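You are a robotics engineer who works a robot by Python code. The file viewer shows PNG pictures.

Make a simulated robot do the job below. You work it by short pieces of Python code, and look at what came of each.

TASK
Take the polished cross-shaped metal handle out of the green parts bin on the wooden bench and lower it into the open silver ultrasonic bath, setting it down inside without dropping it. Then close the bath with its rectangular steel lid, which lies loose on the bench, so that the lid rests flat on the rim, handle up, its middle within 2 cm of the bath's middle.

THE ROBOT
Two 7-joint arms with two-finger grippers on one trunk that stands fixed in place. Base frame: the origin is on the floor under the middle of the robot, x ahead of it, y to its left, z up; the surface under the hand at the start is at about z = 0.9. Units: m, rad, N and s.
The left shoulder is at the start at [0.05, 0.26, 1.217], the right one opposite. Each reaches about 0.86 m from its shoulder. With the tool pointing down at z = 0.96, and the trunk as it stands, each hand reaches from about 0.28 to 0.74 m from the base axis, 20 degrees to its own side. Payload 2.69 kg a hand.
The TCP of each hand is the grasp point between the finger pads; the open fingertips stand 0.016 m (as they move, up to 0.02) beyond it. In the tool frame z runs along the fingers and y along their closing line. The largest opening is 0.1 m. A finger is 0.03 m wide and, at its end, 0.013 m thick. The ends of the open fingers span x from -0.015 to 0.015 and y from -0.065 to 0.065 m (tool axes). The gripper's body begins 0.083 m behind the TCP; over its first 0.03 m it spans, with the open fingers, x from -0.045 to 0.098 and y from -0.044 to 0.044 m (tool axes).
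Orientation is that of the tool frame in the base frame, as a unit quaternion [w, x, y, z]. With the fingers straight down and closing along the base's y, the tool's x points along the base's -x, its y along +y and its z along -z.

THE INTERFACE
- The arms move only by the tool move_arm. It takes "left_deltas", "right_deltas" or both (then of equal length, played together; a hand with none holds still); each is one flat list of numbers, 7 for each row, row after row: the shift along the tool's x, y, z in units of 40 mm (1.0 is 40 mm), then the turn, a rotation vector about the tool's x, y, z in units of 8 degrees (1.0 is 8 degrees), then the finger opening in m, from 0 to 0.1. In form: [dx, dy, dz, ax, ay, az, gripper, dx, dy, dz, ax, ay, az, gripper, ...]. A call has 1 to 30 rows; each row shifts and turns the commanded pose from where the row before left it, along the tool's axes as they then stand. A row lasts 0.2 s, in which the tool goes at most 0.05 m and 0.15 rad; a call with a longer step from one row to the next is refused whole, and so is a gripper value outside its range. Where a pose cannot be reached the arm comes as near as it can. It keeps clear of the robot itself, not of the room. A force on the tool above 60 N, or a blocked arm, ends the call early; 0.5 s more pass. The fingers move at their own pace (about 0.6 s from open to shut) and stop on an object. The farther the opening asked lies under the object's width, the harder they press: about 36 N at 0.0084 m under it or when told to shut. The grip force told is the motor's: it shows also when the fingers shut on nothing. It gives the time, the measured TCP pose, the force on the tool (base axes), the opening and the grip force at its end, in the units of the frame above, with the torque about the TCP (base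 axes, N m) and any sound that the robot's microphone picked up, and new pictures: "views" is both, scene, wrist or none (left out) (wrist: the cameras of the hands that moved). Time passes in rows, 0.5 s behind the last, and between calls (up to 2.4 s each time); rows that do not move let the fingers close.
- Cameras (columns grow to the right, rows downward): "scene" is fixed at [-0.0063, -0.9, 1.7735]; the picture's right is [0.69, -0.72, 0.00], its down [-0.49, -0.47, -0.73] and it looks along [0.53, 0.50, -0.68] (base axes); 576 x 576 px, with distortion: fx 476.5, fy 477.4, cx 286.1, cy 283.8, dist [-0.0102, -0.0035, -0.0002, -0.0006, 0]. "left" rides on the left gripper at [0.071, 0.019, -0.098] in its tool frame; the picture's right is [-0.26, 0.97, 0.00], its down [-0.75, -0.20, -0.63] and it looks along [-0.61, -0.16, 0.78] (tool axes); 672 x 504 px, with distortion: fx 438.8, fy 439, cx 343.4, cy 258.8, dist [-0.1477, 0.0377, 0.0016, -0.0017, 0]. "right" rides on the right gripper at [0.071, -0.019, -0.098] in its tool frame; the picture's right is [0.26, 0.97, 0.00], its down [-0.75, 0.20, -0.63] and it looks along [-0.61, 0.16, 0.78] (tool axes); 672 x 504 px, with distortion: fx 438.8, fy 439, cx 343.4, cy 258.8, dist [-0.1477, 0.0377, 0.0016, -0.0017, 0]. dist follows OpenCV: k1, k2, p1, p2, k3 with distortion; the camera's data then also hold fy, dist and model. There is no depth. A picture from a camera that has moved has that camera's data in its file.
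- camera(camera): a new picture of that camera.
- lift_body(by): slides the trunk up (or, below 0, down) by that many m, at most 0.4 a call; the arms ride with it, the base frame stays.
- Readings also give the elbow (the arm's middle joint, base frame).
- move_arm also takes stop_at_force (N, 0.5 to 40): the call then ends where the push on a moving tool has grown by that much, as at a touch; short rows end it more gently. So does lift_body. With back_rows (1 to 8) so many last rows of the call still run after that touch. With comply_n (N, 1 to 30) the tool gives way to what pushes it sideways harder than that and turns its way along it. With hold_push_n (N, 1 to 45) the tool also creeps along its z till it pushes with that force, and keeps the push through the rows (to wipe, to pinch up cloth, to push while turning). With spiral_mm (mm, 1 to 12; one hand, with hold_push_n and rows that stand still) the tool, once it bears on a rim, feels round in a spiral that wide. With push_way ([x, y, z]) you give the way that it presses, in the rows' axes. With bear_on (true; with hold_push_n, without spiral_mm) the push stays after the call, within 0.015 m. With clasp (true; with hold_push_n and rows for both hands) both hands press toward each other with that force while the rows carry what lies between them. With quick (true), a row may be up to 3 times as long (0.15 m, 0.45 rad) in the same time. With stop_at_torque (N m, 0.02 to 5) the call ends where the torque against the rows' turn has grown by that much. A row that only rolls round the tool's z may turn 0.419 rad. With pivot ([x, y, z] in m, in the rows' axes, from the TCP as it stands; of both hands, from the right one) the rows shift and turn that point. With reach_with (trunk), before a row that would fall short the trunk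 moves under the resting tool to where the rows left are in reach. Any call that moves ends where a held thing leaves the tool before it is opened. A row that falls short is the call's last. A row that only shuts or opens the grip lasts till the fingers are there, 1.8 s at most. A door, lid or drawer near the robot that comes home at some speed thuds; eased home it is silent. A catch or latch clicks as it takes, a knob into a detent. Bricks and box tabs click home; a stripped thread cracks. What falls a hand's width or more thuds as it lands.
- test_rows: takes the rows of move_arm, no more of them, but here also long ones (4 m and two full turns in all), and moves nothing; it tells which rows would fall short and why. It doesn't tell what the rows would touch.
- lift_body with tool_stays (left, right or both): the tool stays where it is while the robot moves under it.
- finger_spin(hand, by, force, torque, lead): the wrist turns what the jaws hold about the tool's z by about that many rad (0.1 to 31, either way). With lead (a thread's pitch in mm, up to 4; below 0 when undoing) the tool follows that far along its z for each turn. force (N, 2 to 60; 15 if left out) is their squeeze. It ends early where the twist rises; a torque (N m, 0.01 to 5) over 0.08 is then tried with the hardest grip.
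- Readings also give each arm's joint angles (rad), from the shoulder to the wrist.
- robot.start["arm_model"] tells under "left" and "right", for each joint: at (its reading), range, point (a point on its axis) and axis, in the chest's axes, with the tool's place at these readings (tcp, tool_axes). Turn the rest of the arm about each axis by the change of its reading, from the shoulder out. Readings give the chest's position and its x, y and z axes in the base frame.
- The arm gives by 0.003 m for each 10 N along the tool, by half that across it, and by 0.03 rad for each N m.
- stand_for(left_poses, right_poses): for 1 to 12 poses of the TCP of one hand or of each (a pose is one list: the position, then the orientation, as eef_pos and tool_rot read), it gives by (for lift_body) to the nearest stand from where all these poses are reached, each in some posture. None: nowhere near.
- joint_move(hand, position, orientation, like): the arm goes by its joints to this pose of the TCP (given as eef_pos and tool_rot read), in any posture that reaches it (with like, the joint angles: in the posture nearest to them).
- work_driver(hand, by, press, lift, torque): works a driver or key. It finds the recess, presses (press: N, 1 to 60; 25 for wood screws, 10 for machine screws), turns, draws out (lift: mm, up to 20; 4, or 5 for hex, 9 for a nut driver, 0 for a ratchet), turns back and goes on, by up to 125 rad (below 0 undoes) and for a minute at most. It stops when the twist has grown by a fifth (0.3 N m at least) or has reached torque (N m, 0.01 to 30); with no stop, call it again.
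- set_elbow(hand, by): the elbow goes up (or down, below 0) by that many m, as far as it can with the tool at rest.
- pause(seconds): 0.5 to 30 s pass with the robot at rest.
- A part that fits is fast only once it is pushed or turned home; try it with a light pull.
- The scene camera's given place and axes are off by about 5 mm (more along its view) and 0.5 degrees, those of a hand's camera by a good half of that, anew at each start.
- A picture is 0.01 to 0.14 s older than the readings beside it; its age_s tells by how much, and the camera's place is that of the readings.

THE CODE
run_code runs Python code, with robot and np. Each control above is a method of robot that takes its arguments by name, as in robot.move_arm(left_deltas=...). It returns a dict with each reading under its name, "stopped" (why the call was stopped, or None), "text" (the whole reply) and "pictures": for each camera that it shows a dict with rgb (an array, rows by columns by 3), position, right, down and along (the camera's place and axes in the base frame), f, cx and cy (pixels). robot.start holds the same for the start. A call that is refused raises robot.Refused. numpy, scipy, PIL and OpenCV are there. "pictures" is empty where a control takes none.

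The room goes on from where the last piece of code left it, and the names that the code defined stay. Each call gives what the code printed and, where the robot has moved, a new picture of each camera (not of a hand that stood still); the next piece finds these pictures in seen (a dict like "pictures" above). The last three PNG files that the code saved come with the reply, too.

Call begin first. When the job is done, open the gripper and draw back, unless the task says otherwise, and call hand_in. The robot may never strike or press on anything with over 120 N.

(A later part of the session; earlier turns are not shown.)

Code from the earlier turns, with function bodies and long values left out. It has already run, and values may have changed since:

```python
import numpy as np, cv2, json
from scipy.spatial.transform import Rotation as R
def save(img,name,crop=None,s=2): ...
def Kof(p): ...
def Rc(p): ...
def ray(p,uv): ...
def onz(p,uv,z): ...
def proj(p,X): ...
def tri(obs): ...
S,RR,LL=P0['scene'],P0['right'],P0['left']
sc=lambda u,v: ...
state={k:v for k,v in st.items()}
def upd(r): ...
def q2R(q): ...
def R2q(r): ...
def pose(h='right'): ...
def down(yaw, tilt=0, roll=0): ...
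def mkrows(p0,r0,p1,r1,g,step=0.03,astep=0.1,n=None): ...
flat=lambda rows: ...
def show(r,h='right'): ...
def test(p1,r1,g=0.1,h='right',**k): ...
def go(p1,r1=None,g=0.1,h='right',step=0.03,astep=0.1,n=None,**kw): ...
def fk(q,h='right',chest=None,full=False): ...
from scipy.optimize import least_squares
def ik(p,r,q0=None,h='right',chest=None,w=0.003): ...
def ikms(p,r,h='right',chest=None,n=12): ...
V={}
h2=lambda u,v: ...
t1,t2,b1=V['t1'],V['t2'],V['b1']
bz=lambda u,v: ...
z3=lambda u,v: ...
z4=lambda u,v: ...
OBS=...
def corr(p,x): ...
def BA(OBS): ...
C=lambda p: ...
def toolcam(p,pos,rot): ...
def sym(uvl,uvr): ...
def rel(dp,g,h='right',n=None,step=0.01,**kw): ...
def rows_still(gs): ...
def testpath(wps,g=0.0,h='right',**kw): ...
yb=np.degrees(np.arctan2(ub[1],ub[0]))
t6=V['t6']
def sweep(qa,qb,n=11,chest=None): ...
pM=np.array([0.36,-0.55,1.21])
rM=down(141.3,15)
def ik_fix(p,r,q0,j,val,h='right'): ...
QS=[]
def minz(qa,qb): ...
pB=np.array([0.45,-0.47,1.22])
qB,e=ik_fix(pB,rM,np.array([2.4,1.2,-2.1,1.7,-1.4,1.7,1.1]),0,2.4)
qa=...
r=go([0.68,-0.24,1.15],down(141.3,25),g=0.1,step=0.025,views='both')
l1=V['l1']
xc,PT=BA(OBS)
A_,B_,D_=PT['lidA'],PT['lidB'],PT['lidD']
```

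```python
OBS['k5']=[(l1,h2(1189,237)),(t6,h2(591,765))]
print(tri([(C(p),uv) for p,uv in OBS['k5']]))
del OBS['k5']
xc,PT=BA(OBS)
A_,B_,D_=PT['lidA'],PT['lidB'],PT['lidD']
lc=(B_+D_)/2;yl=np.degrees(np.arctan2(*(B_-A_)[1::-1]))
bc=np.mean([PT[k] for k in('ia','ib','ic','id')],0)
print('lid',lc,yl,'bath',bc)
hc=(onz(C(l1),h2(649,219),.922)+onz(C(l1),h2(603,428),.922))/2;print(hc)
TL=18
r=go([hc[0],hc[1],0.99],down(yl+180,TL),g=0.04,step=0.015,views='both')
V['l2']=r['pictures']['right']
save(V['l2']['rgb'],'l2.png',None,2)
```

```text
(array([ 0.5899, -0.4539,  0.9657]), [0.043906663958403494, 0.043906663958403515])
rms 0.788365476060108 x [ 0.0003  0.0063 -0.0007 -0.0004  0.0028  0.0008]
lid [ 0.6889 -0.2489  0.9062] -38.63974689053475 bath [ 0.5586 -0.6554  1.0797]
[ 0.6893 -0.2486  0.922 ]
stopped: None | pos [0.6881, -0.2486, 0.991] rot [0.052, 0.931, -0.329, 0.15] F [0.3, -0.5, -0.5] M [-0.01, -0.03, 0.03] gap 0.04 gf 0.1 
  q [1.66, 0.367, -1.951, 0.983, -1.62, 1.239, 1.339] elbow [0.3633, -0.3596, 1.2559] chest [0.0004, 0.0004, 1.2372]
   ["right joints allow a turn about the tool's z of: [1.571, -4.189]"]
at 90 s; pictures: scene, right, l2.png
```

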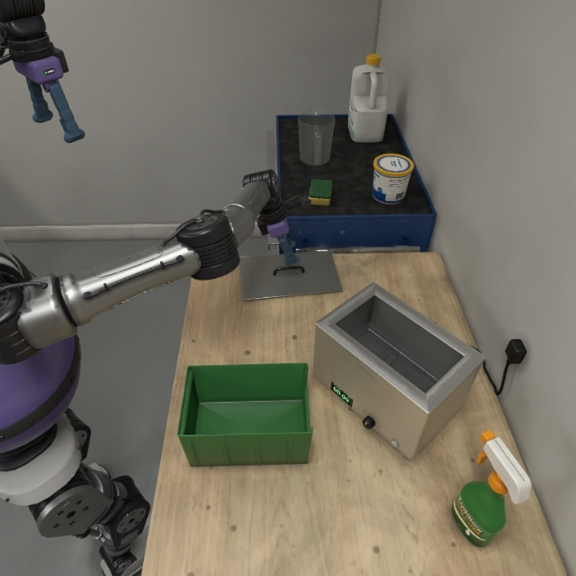

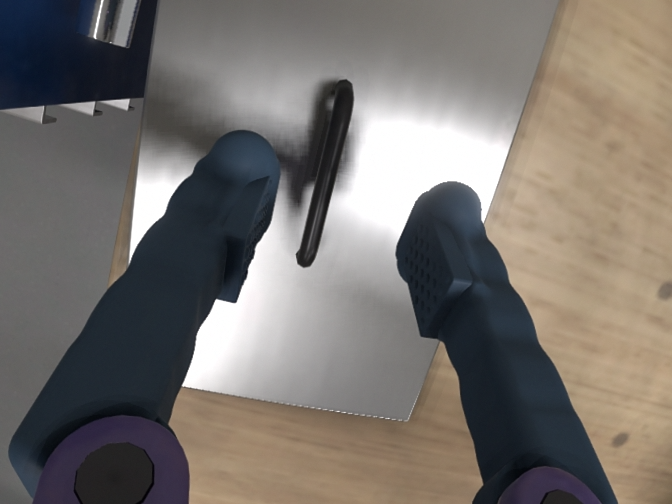

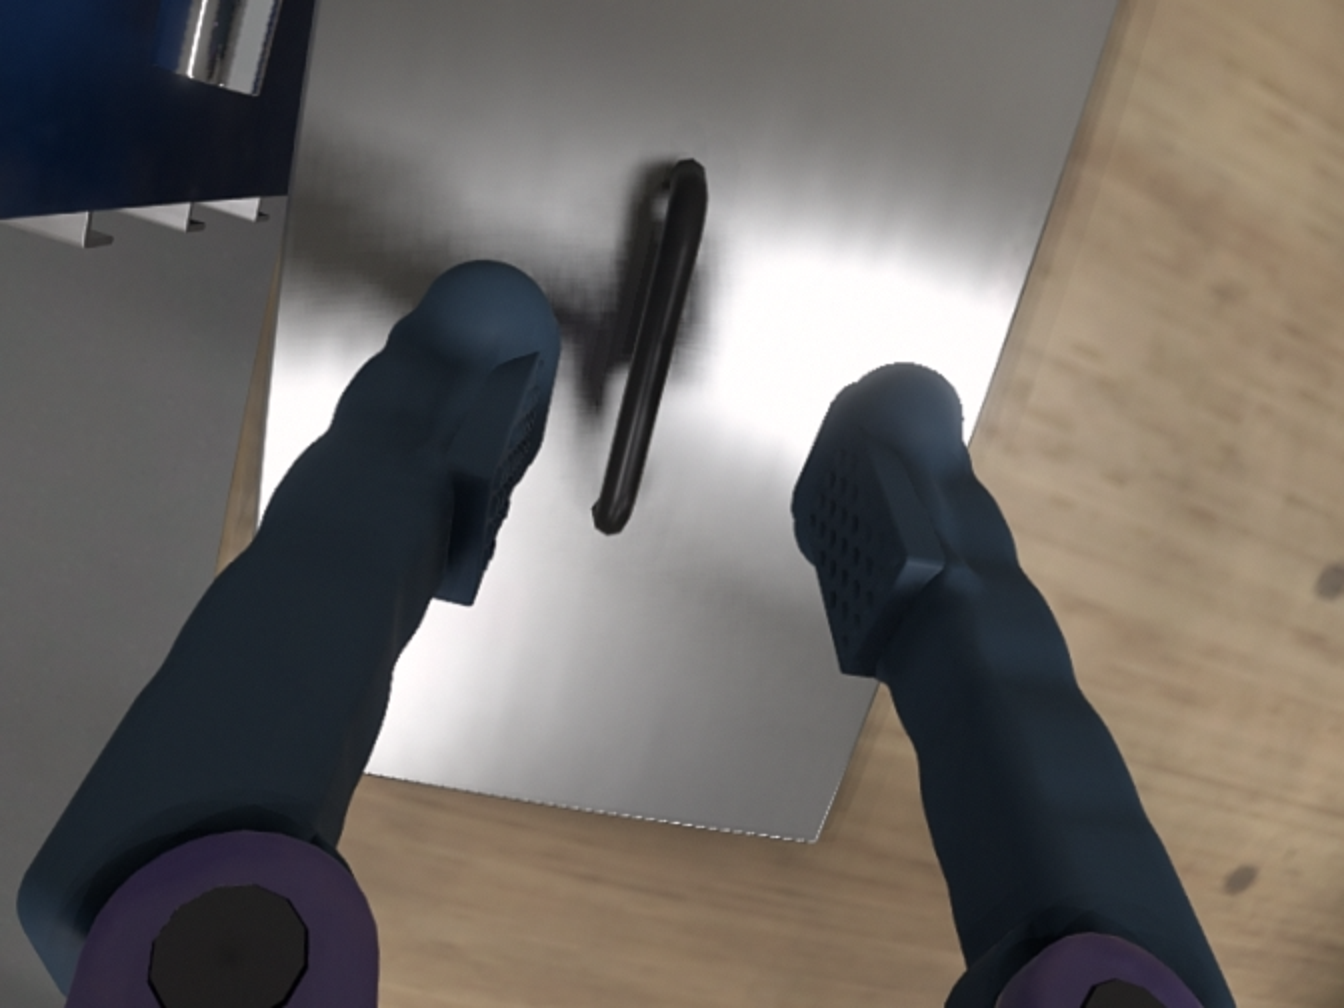

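```python
l2=V['l2']
e1=onz(C(l2),h2(688,159),.915);e2=onz(C(l2),h2(608,534),.92);print(e1,e2,(e1+e2)/2, onz(C(l2),h2(817,843),.906),A_)
print('bar',tri([(C(l2),h2(648,360)),(C(RR),h2(651,587))]))
r=go([hc[0],hc[1],0.95],down(yl+180,TL),g=0.032,step=0.005,stop_at_force=5)
r=go([hc[0],hc[1],0.92],down(yl+180,TL),g=0.032,step=0.0012,stop_at_force=3,views='both')
V['l3']=r['pictures']['right']
save(V['l3']['rgb'],'l3.png',None,2)
```

```text
[ 0.7229 -0.2737  0.915 ] [ 0.6567 -0.2227  0.92  ] [ 0.6898 -0.2482  0.9175] [ 0.534 -0.231  0.906] [ 0.5354 -0.2324  0.906 ]
bar (array([ 0.6894, -0.246 ,  0.9239]), [0.0024075420400534397, 0.002407542040053497])
stopped: None | pos [0.6893, -0.2472, 0.9498] rot [0.052, 0.933, -0.326, 0.145] F [0.1, 0.1, -0.9] M [-0.02, 0.01, 0.02] gap 0.0322 gf 0.0 
  q [1.587, 0.34, -1.96, 0.929, -1.637, 1.185, 1.326] elbow [0.3677, -0.3513, 1.2315] chest [0.0003, 0.0005, 1.2372]
   ["right joints allow a turn about the tool's z of: [1.571, -4.189]"]
stopped: stopped in row 22 (right hand): the force on the tool changed by as much as was asked; the commanded pose now lies on the row's line, as far along as the tool got | pos [0.6895, -0.2511, 0.9277] rot [0.052, 0.933, -0.326, 0.145] F [-0.5, 0.0, -0.4] M [0.02, -0.01, 0.01] gap 0.0322 gf 0.1 
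  q [1.543, 0.323, -1.963, 0.885, -1.648, 1.15, 1.316] elbow [0.3663, -0.3472, 1.22] chest [0.0001, 0.0005, 1.2372]
   ["right joints allow a turn about the tool's z of: [1.571, -4.189]", "stopped in row 22 (right hand): the force on the tool changed by as much as was asked; the commanded pose now lies on the row's line, as far along as the tool got"]
at 97 s; pictures: scene, right, l3.png
```

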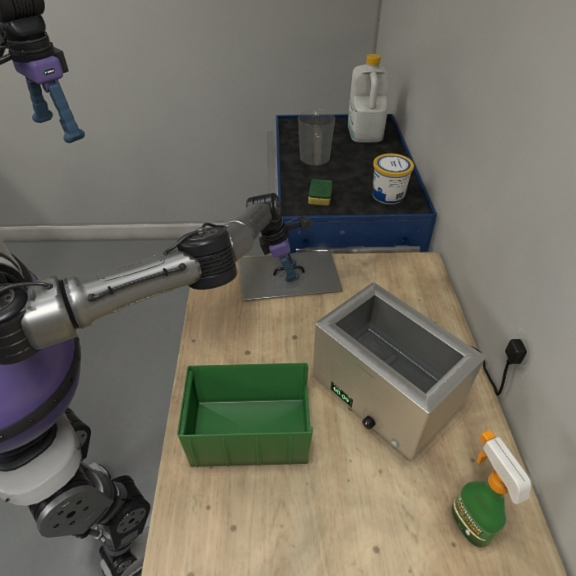

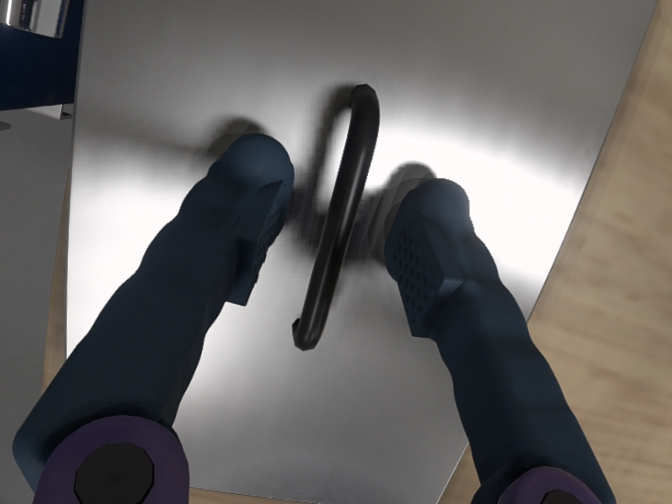

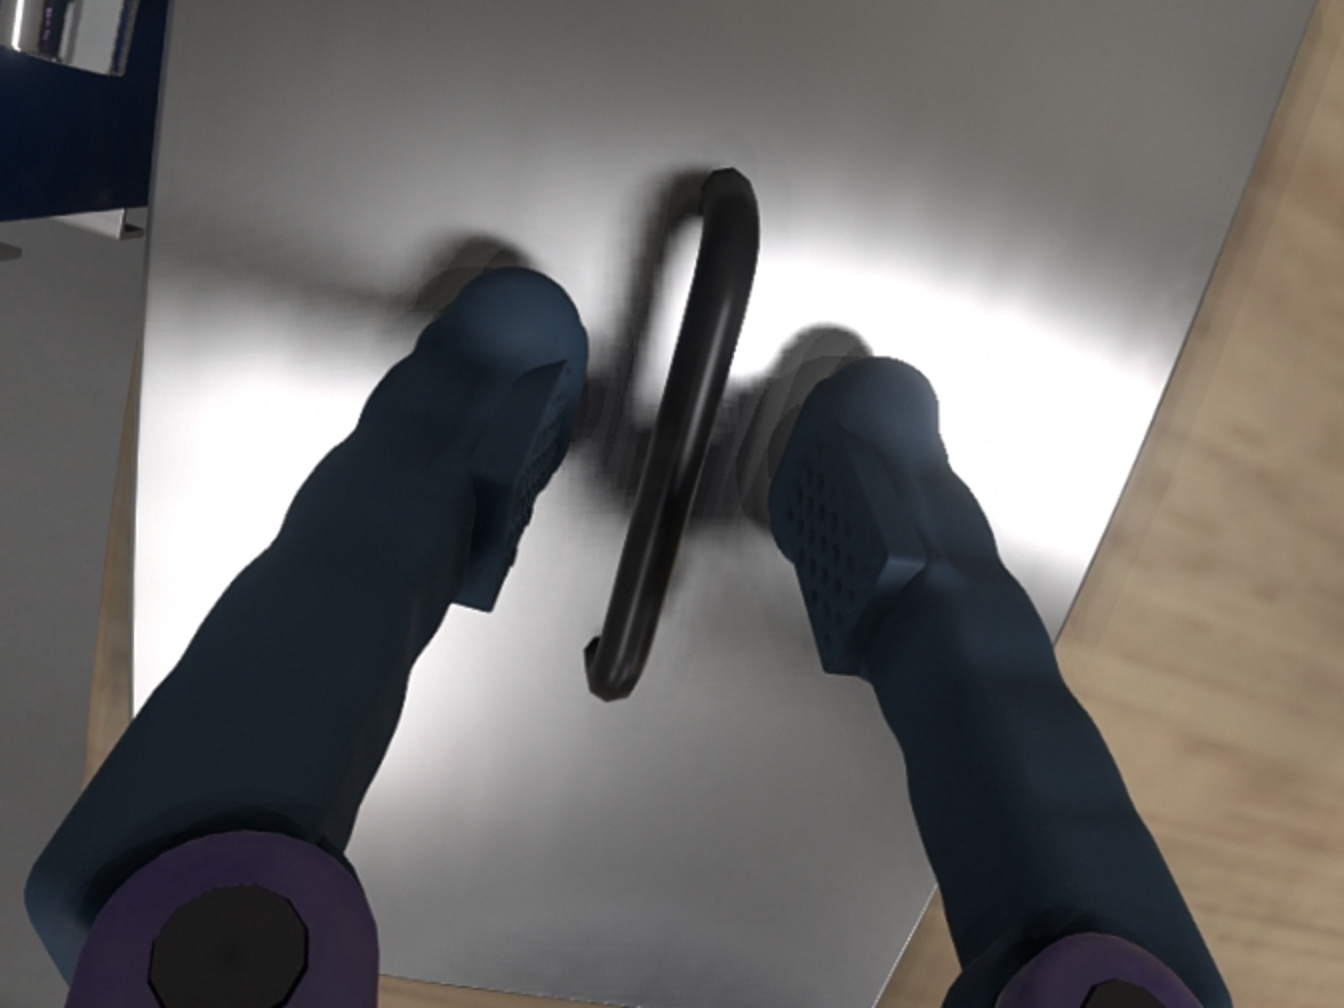

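```python
r=rel([-0.0005,0.002,0.0015],0.032,n=2)
r=upd(robot.move_arm(right_deltas=rows_still([0.028,0.024,0.02,0.016,0.012,0.008,0.004,0,0,0,0]),views='wrist'));show(r)
V['l4']=r['pictures']['right'];pg,rg_=pose()
r=upd(robot.pause(seconds=1));show(r)
```

```text
stopped: None | pos [0.6909, -0.2473, 0.9293] rot [0.052, 0.933, -0.326, 0.145] F [0.0, 0.0, -1.0] M [-0.01, -0.03, 0.02] gap 0.0322 gf 0.1 
  q [1.546, 0.323, -1.963, 0.895, -1.649, 1.154, 1.326] elbow [0.3681, -0.347, 1.222] chest [0.0002, 0.0005, 1.2372]
   ["right joints allow a turn about the tool's z of: [1.571, -4.189]"]
stopped: None | pos [0.691, -0.2476, 0.9288] rot [0.052, 0.933, -0.326, 0.145] F [-0.4, 0.6, -0.2] M [0.01, 0.02, -0.01] gap 0.0016 gf 31.8 
  q [1.546, 0.323, -1.963, 0.895, -1.648, 1.154, 1.325] elbow [0.3681, -0.347, 1.222] chest [0.0004, 0.0004, 1.2372]
   ["right joints allow a turn about the tool's z of: [1.571, -4.189]"]
stopped: None | pos [0.6911, -0.2477, 0.929] rot [0.052, 0.933, -0.326, 0.145] F [-0.4, 0.2, -0.7] M [0.01, 0.04, -0.01] gap 0.0016 gf 31.9 
  q [1.546, 0.323, -1.963, 0.895, -1.648, 1.154, 1.325] elbow [0.3681, -0.347, 1.222] chest [0.0004, 0.0004, 1.2372]
at 101 s; pictures: scene, right
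```

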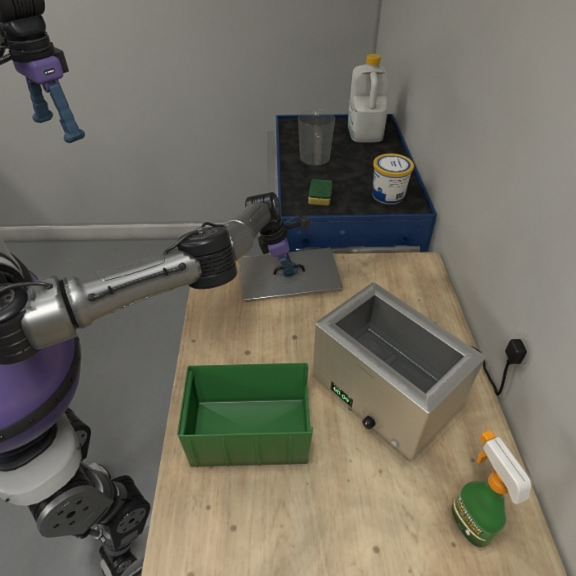

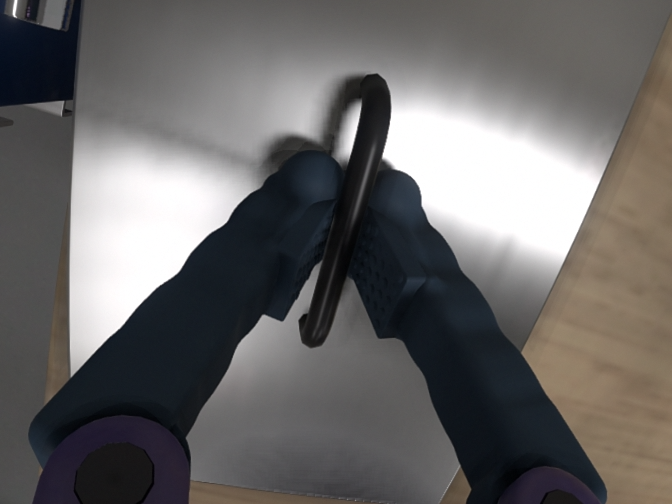

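```python
r=rel([0,0,0.015],0.0,step=0.002,views='both');a=r['pictures']['right']['rgb']
r=upd(robot.pause(seconds=3));show(r)
V['l5']=robot.camera(camera='right')['pictures']['right']
save(np.concatenate([V['l4']['rgb'],V['l5']['rgb']],1),'cmp.png',None,1.2)
save(robot.camera(camera='scene')['pictures']['scene']['rgb'],'s.png',(220,200,380,320),6)
```

```text
stopped: None | pos [0.6888, -0.2492, 0.9452] rot [0.052, 0.933, -0.326, 0.145] F [-0.1, 0.1, -1.3] M [-0.02, 0.01, 0.01] gap 0.0007 gf 31.0 
  q [1.576, 0.339, -1.957, 0.925, -1.644, 1.178, 1.328] elbow [0.3663, -0.3526, 1.2309] chest [0.0004, 0.0003, 1.2372]
   ["right joints allow a turn about the tool's z of: [1.571, -4.189]"]
stopped: None | pos [0.6889, -0.249, 0.9449] rot [0.052, 0.933, -0.326, 0.145] F [-0.1, -0.2, -0.9] M [-0.02, 0.03, 0.01] gap 0.0007 gf 31.6 
  q [1.576, 0.337, -1.957, 0.923, -1.644, 1.178, 1.328] elbow [0.3676, -0.3503, 1.23] chest [0.0004, 0.0004, 1.2372]
at 106 s; pictures: scene, right, cmp.png, s.png
```

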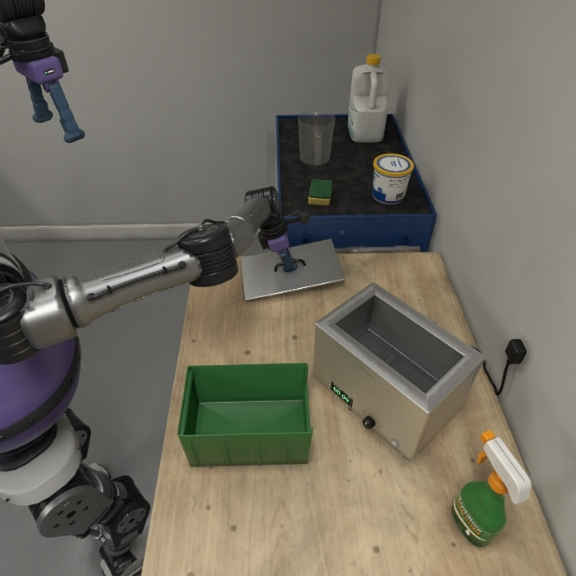

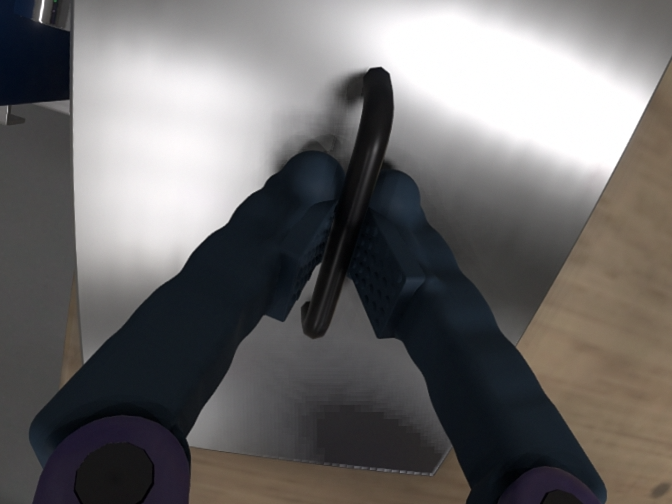

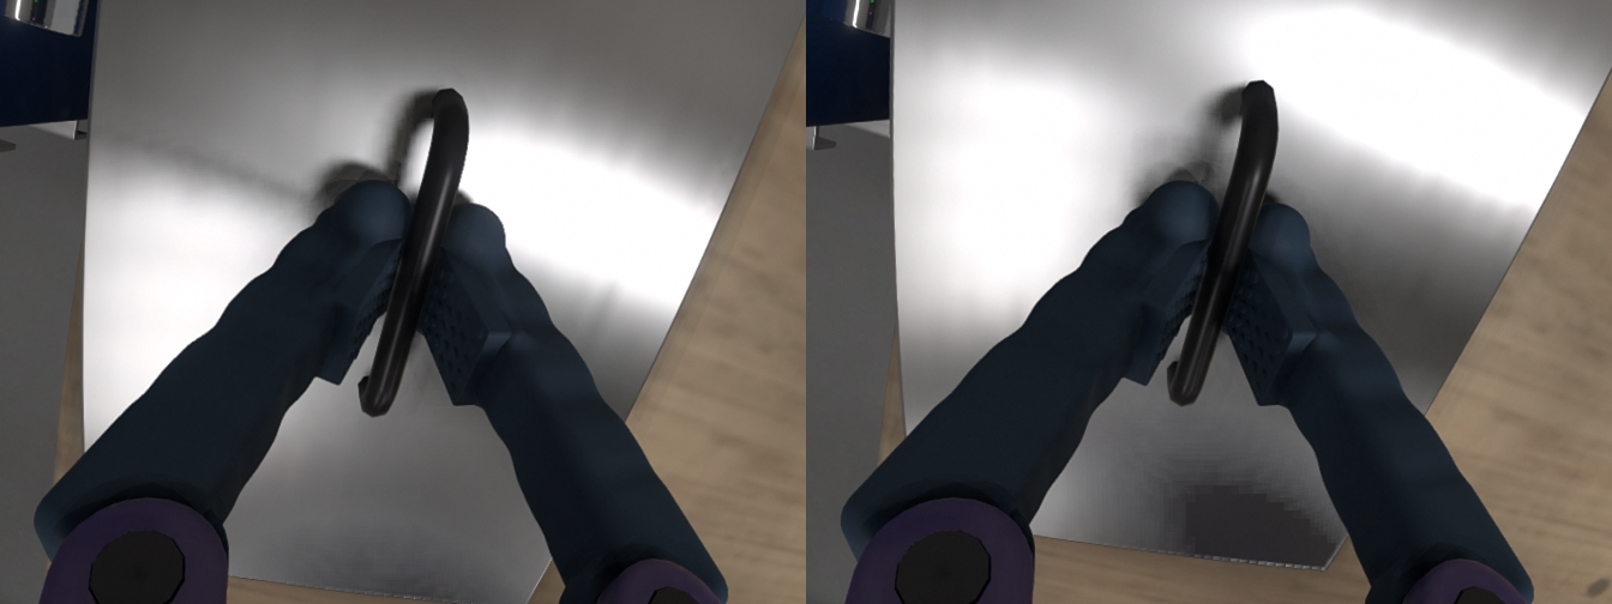

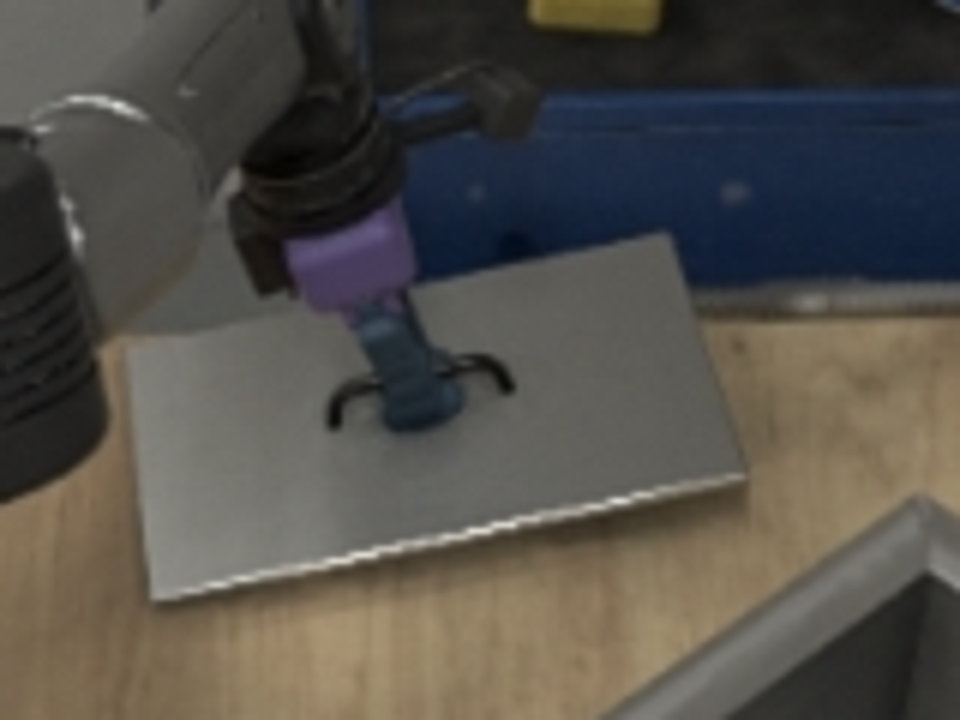

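```python
p,rr=pose()
print(testpath([([p[0]-0.003,p[1],0.955],down(yl+180,8),6),([p[0]-0.02,p[1]-0.01,1.0],down(yl+180,8),6)]))
r=go([p[0]-0.003,p[1],0.955],down(yl+180,8),g=0.0,n=12)
r=go([p[0]-0.02,p[1]-0.01,1.0],down(yl+180,8),g=0.0,n=12,views='both')
V['l6']=r['pictures']['right'];Sl=r['pictures']['scene']
save(np.concatenate([V['l4']['rgb'],V['l6']['rgb']],1),'cmp.png',None,1.2)
save(Sl['rgb'],'s.png',(220,190,380,310),6)
r=upd(robot.pause(seconds=2));show(r)
```

```text
every row is in reach
stopped: None | pos [0.687, -0.2482, 0.9543] rot [0.023, 0.941, -0.331, 0.07] F [0.2, 0.1, -1.8] M [0.04, -0.01, 0.0] gap 0.0007 gf 31.2 
  q [1.552, 0.309, -1.869, 0.756, -1.492, 1.283, 1.138] elbow [0.3685, -0.3414, 1.2231] chest [0.0004, 0.0004, 1.2372]
   ["right joints allow a turn about the tool's z of: [1.745, -4.014]"]
stopped: None | pos [0.6682, -0.2572, 1.0024] rot [0.02, 0.941, -0.331, 0.065] F [1.3, -0.8, -2.1] M [0.02, -0.02, 0.01] gap 0.0007 gf 31.0 
  q [1.646, 0.417, -1.861, 0.948, -1.491, 1.347, 1.204] elbow [0.3605, -0.3771, 1.2537] chest [0.0003, 0.0004, 1.2372]
   ["right joints allow a turn about the tool's z of: [1.745, -4.189]"]
stopped: None | pos [0.6682, -0.257, 1.0021] rot [0.021, 0.941, -0.331, 0.065] F [0.7, 0.3, -2.1] M [0.0, 0.01, -0.03] gap 0.0007 gf 31.4 
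  q [1.646, 0.417, -1.861, 0.948, -1.491, 1.347, 1.203] elbow [0.3605, -0.3771, 1.2537] chest [0.0004, 0.0004, 1.2372]
at 114 s; pictures: scene, right, cmp.png, s.png
```

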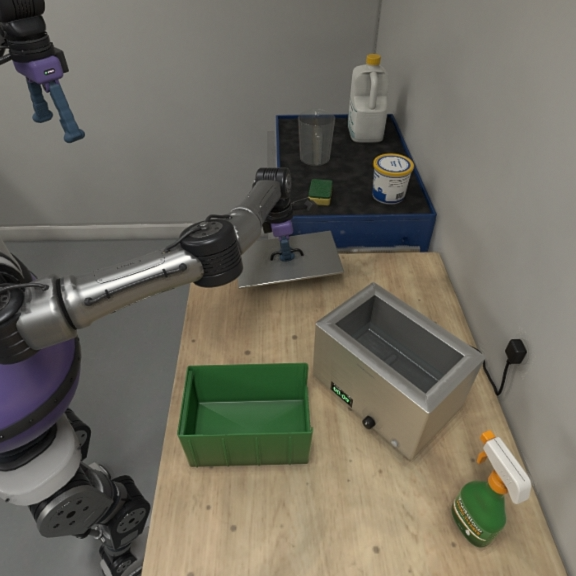

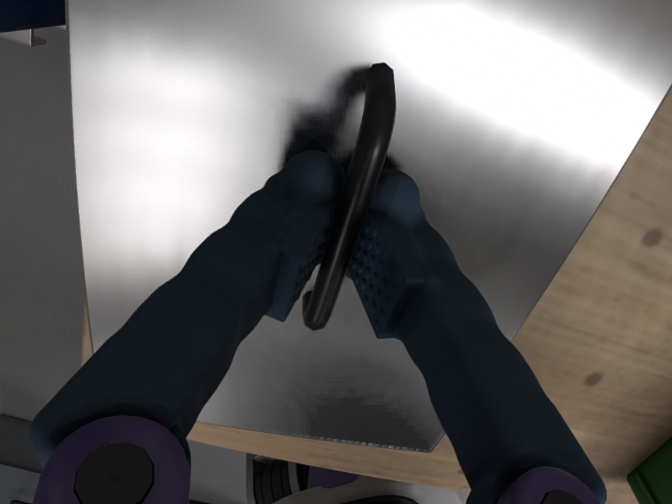

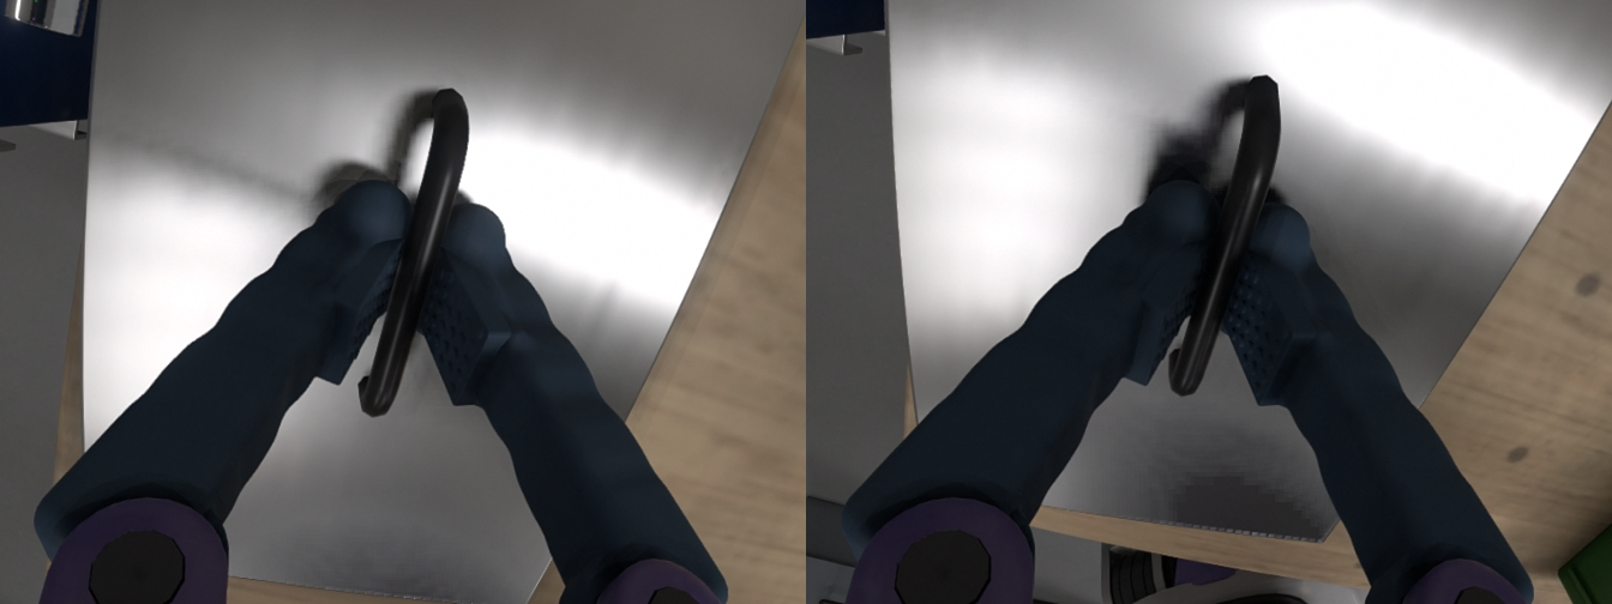

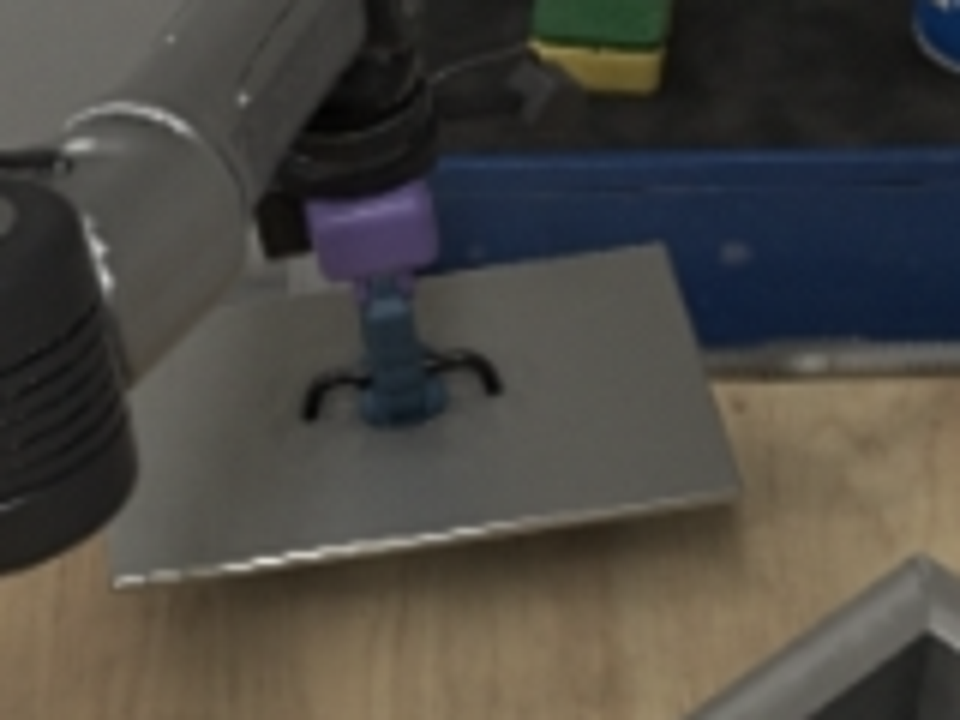

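```python
SO=[('lidA',sc(249,210)),('lidB',sc(547,183)),('lidD',sc(238,84)),('ia',sc(526,281)),('ib',sc(645,195)),('ic',sc(910,377)),('id',sc(799,492)),('k1',sc(262,368)),('k2',sc(100,332)),('stem',sc(318,596))]
def f(x): return np.r_[np.concatenate([proj(corr(S,x),PT[n])[0]-uv for n,uv in SO])/0.5,x[:3]/0.01,x[3:]/0.006]
s=least_squares(f,np.zeros(6),x_scale=0.001,loss='soft_l1');xs=s.x;print(xs,np.round(f(xs)[:-6]*.5,1))
CS=corr(S,xs)
La,Lb=0.2598/2,0.166/2
# lid frame: x along A->B, y along A->D
LC={'A':[-La,-Lb,0],'B':[La,-Lb,0],'C':[La,Lb,0],'D':[-La,Lb,0],'f1':[-0.038,0,0.0],'f2':[0.038,0,0.0]}
def fitlid(pts,lines,x0):
    def f(x):
        Rl=R.from_euler('ZYX',x[3:],degrees=True);W=lambda k:x[:3]+Rl.apply(LC[k]);e=[]
        for cam,k,uv in pts: e+=list(proj(cam,W(k))[0]-uv)
        for cam,k1,k2,uv in lines:
            o,d=ray(cam,uv);n=np.cross(W(k1)-o,W(k2)-o);e.append(440*d@n/np.linalg.norm(n))
        return np.array(e)
    s=least_squares(f,x0,x_scale=[.001]*3+[1]*3);return s.x,np.round(s.fun,1)
z6=lambda u,v,x0,y0:(x0+(u+.5)/6-.5,y0+(v+.5)/6-.5)
c6=C(V['l6'])
x,e=fitlid([(CS,'A',z6(115,583,220,190)),(CS,'B',z6(741,491,220,190)),(CS,'C',z6(662,242,220,190)),(c6,'A',(433,451))],
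 [(c6,'A','D',(190,423)),(c6,'A','B',(671,85)),(c6,'A','B',(516,338)),(c6,'D','C',(68,30)),(c6,'D','C',(92,340))],np.array([0.668,-0.257,0.98,yl,0,0]))
print(x,e)
p,rr=pose();Rl=R.from_euler('ZYX',x[3:],degrees=True)
lid_p=rr.inv().apply(x[:3]-p);lid_R=rr.inv()*Rl
print('lid in tool',lid_p,lid_R.as_matrix())
```

```text
[-0.0094  0.0053  0.0039 -0.004  -0.0018 -0.0077] [ 0.3  0.6 -0.1 -0.2 -0.3  0.8 -0.5 -0.3 -0.4 -1.1  2.9  1.2  0.1  0.3  0.1 -0.1  0.3  0.  -0.4 -2. ]
[  0.6682  -0.2605   0.9834 -38.3711  -4.031    0.9964] [-0.   1.2  0.3  0.7 -0.7  0.6  0.8  0.7 -0.4 -0.6  1.2  0.2  0.4]
lid in tool [-0.0003  0.0028  0.0188] [[ 0.9978 -0.0058  0.0664]
 [-0.0068 -0.9999  0.0143]
 [ 0.0663 -0.0148 -0.9977]]
at 114 s; pictures: none, as the robot has not moved
```

```python
ub=(PT['ic']+PT['id']-PT['ia']-PT['ib']);ub[2]=0;ub/=np.linalg.norm(ub);yb=np.degrees(np.arctan2(ub[1],ub[0]))
vb=(PT['ib']+PT['ic']-PT['ia']-PT['id']);print(yb,np.degrees(np.arctan2(vb[1],vb[0]))-90,bc)
yb=(yb*2+np.degrees(np.arctan2(vb[1],vb[0]))-90)/3
r=go([0.64,-0.29,1.15],down(yl+180,5),g=0.0,step=0.01)
r=upd(robot.lift_body(by=0.024));show(r)
def lidtarget(z,pitch=0):
    Rl=R.from_euler('ZYX',[yb,pitch,0],degrees=True);Rt=Rl*lid_R.inv()
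    return np.array([bc[0],bc[1],z])-Rt.apply(lid_p),Rt
pt,Rt=lidtarget(1.125);print(pt,Rt.apply([0,0,1]))
print(testpath([(pt+[0,0.02,0.015],Rt,15),(pt,Rt,3),(pt-[0,0,0.05],Rt,8)]))
print(ik(pt,Rt))
```

```text
-93.91314861482306 -94.69691940003239 [ 0.5586 -0.6554  1.0797]
stopped: None | pos [0.6391, -0.2919, 1.1492] rot [0.015, 0.943, -0.33, 0.04] F [0.3, 0.1, -1.5] M [-0.04, -0.02, 0.01] gap 0.0007 gf 31.7 
  q [1.871, 0.518, -1.782, 1.005, -1.398, 1.627, 1.138] elbow [0.3349, -0.4083, 1.3178] chest [0.0004, 0.0005, 1.2372]
   ["right joints allow a turn about the tool's z of: [1.92, -4.014]"]
stopped: None | pos [0.6405, -0.2909, 1.1726] rot [0.016, 0.943, -0.33, 0.04] F [0.0, -0.1, -3.1] M [0.04, 0.0, 0.03] gap 0.0007 gf 30.6 
  q [1.88, 0.517, -1.803, 1.005, -1.382, 1.618, 1.134] elbow [0.333, -0.4056, 1.3468] chest [0.0017, -0.0005, 1.2594]
[ 0.5617 -0.6548  1.1437] [-0.0196 -0.0651 -0.9977]
every row is in reach
(array([ 1.814 ,  0.8078, -1.8921,  0.3761, -1.4433,  1.6631,  1.1947]), np.float64(9.234428876071833e-06), np.float64(4.772047759650121e-05))
at 118 s; pictures: scene, right, left
```

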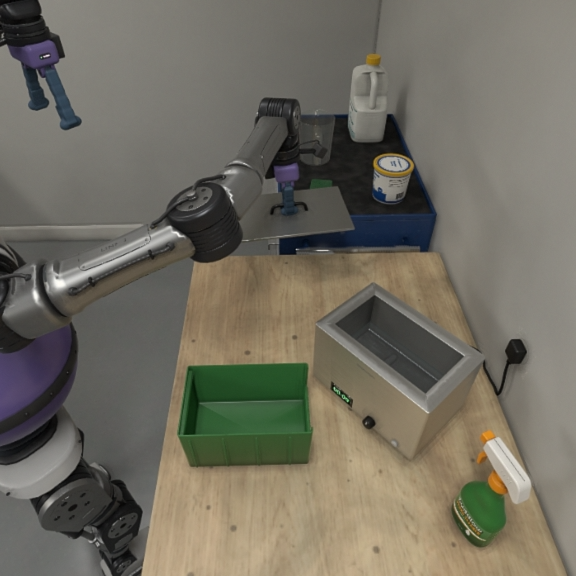

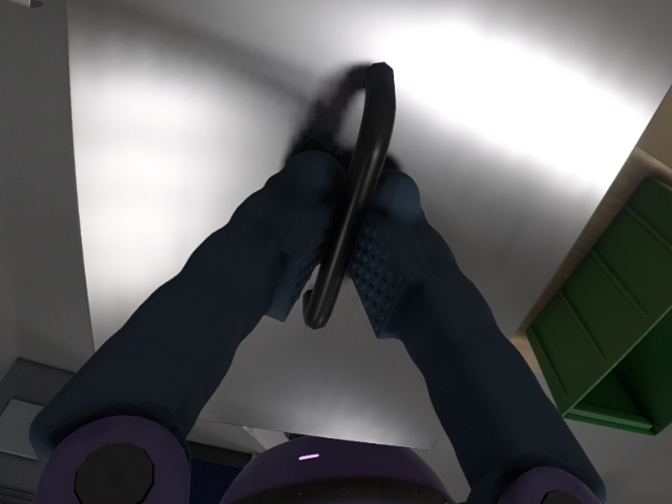

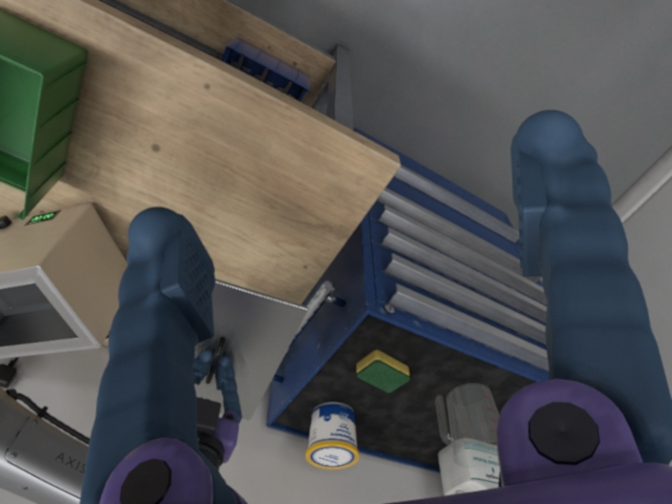

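```python
r=go(pt+[0,0.02,0.012],Rt,g=0.0,step=0.0125)
r=go(pt-[0,0,0.012],Rt,g=0.0,step=0.004,views='both',stop_at_force=5)
V['l7']=r['pictures']['right'];Sl=r['pictures']['scene']
im=Sl['rgb'];save(im,'s.png',(300,230,500,430),5)
save(np.concatenate([V['l6']['rgb'],V['l7']['rgb']],1),'cmp.png',None,1.2)
```

```text
stopped: None | pos [0.5595, -0.6348, 1.1555] rot [-0.029, -0.68, 0.733, -0.018] F [-0.7, 0.4, -1.2] M [-0.01, -0.04, -0.01] gap 0.0007 gf 30.8 
  q [1.859, 0.867, -1.881, 0.555, -1.468, 1.676, 1.306] elbow [0.271, -0.502, 1.3197] chest [0.0005, 0.0003, 1.2625]
   ["right joints allow a turn about the tool's z of: [1.571, -4.189]"]
stopped: None | pos [0.5642, -0.6551, 1.133] rot [-0.03, -0.677, 0.736, -0.019] F [0.9, -1.2, -2.2] M [0.03, -0.03, -0.02] gap 0.0007 gf 31.2 
  q [1.775, 0.791, -1.868, 0.339, -1.449, 1.642, 1.183] elbow [0.2929, -0.4787, 1.3075] chest [0.0006, 0.0002, 1.2625]
   ["right joints allow a turn about the tool's z of: [1.745, -4.189]"]
at 127 s; pictures: scene, right, s.png, cmp.png
```

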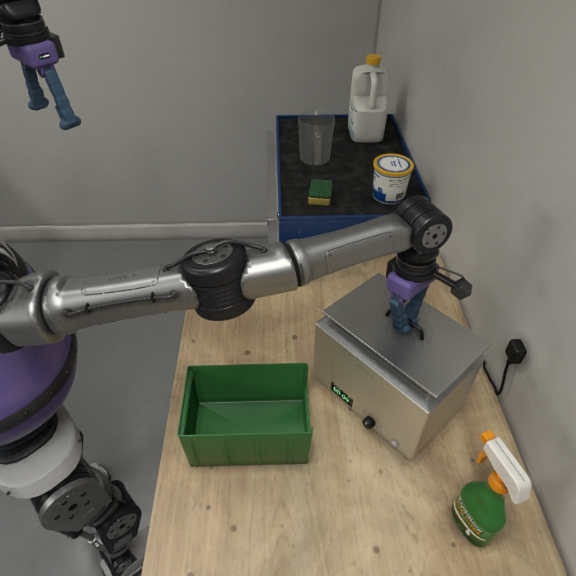

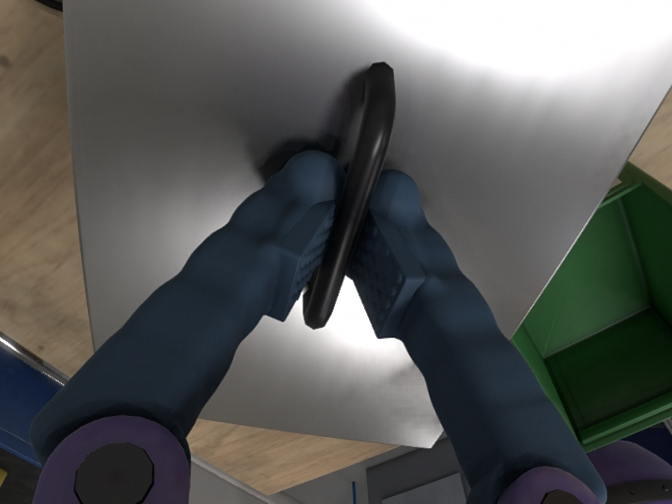

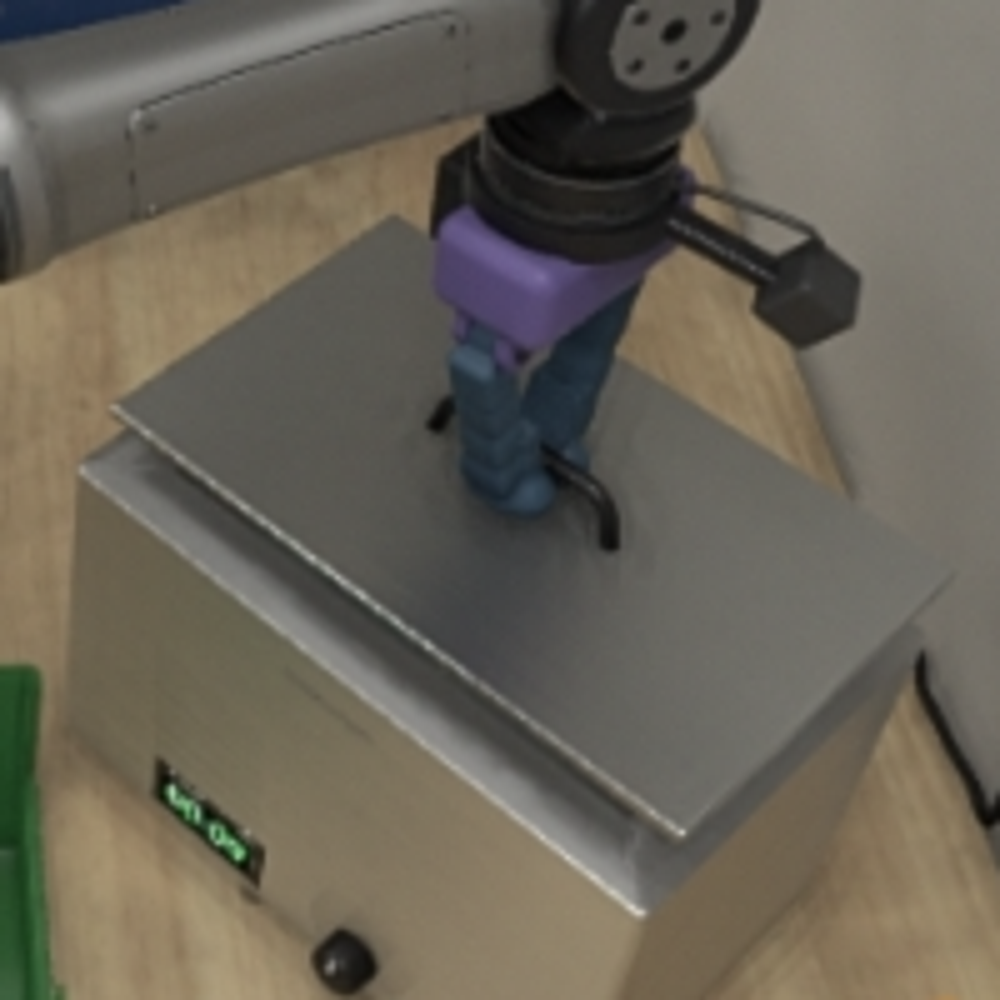

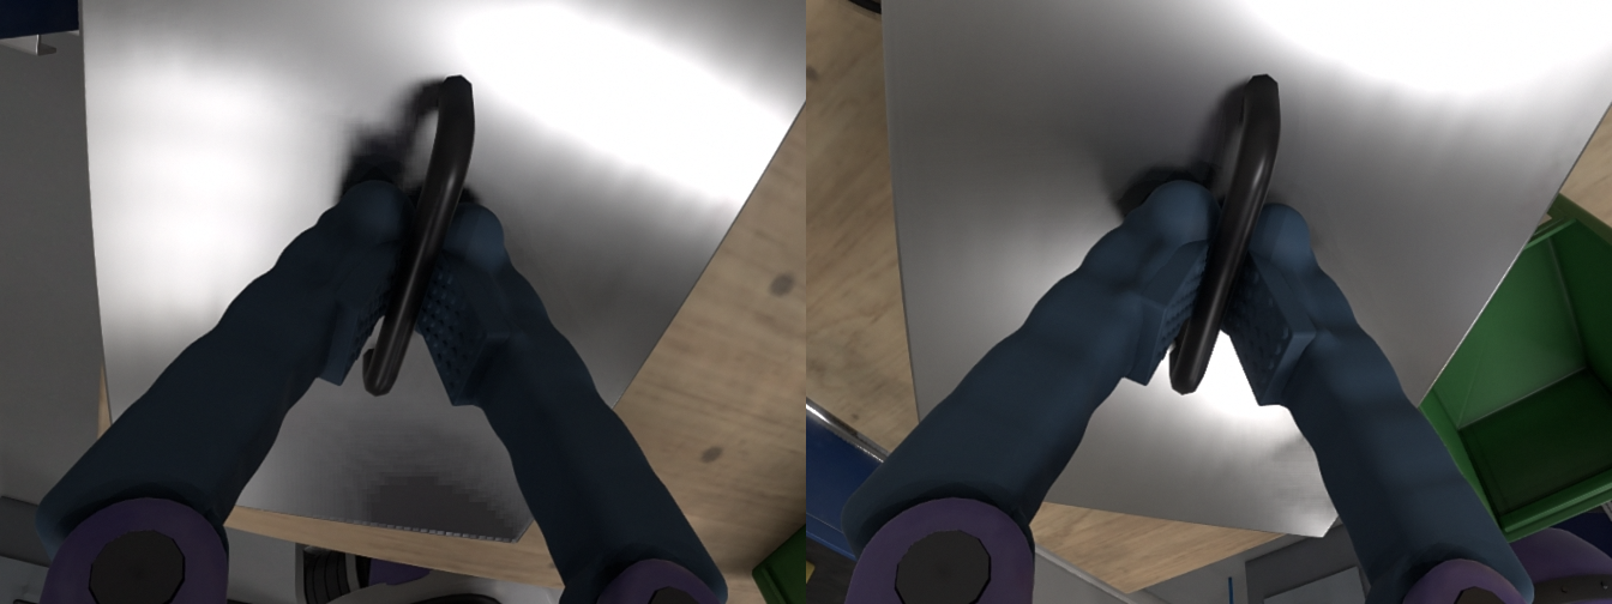

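```python
z5=lambda u,v,x0=300,y0=230:(x0+(u+.5)/5-.5,y0+(v+.5)/5-.5)
c7=C(V['l7'])
x,e=fitlid([(CS,'A',z5(110,408)),(CS,'B',z5(682,836)),(CS,'C',z5(953,570)),(CS,'D',z5(394,212)),(c7,'A',(431,447))],
 [(c7,'A','D',(198,419)),(c7,'A','B',(671,88)),(c7,'A','B',(512,338)),(c7,'D','C',(65,30)),(c7,'D','C',(92,340))],np.array([0.56,-0.655,1.11,yb,0,0]))
print(x,e)
oc=[onz(CS,sc(*uv),1.079) for uv in[(468,280),(641,157),(974,375),(805,547)]];print(np.array(oc),np.mean(oc,0))
print(np.degrees(np.arctan2(*(oc[3]-oc[0]+oc[2]-oc[1])[1::-1])))
p,rr=pose();Rl=R.from_euler('ZYX',x[3:],degrees=True)
print(rr.inv().apply(x[:3]-p),lid_p)
```

```text
[  0.5629  -0.6576   1.1151 -94.694   -0.9564   0.0578] [ 0.5 -0.4 -0.2 -0.6  0.3 -1.  -0.1 -0.1  0.7  0.2 -0.1 -0.2  0.8 -0.6  0.5]
[[ 0.4827 -0.5141  1.079 ]
 [ 0.6564 -0.5275  1.079 ]
 [ 0.6378 -0.7925  1.079 ]
 [ 0.4613 -0.7798  1.079 ]] [ 0.5595 -0.6535  1.079 ]
-94.30660131466124
[0.0014 0.0009 0.0181] [-0.0003  0.0028  0.0188]
at 127 s; pictures: none, as the robot has not moved
```

```python
Rgoal=R.from_euler('ZYX',[-94.3,-0.3,0],degrees=True)*Rl.inv()*rr
pg2=p+np.array([0.559-x[0],-0.6545-x[1],0])
r=go([pg2[0],pg2[1],1.116],Rgoal,g=0.0,step=0.002,stop_at_force=4)
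if not r['stopped']:
    r=go([pg2[0],pg2[1],1.090],Rgoal,g=0.0,step=0.001,stop_at_force=3.5,views='both')
    save(r['pictures']['scene']['rgb'],'s.png',(300,230,500,430),5)
r=upd(robot.pause(seconds=1.5));show(r)
```

```text
stopped: None | pos [0.5595, -0.653, 1.1142] rot [-0.029, -0.679, 0.733, -0.015] F [-0.2, 0.4, -2.3] M [0.02, 0.02, 0.02] gap 0.0007 gf 31.0 
  q [1.763, 0.853, -1.866, 0.461, -1.447, 1.613, 1.239] elbow [0.2797, -0.4967, 1.2993] chest [0.0007, 0.0003, 1.2625]
   ["right joints allow a turn about the tool's z of: [1.745, -4.189]"]
stopped: stopped in row 16 (right hand): the held thing left the tool; the commanded pose is now the measured one | pos [0.5588, -0.6519, 1.1026] rot [-0.024, -0.679, 0.733, -0.015] F [-0.6, 0.1, 0.1] M [0.02, 0.0, 0.0] gap 0.0 gf 30.3 
  q [1.744, 0.871, -1.857, 0.49, -1.44, 1.59, 1.253] elbow [0.274, -0.5004, 1.2987] chest [0.0005, 0.0005, 1.2625]
   ["right joints allow a turn about the tool's z of: [1.745, -4.189]", 'stopped in row 16 (right hand): the held thing left the tool; the commanded pose is now the measured one']
stopped: None | pos [0.5589, -0.6518, 1.1026] rot [-0.024, -0.679, 0.733, -0.015] F [-0.4, -1.0, -0.2] M [-0.01, 0.01, 0.04] gap 0.0 gf 29.9 
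  q [1.744, 0.871, -1.857, 0.49, -1.44, 1.59, 1.253] elbow [0.274, -0.5004, 1.2987] chest [0.0005, 0.0005, 1.2625]
at 134 s; pictures: scene, right, s.png
```

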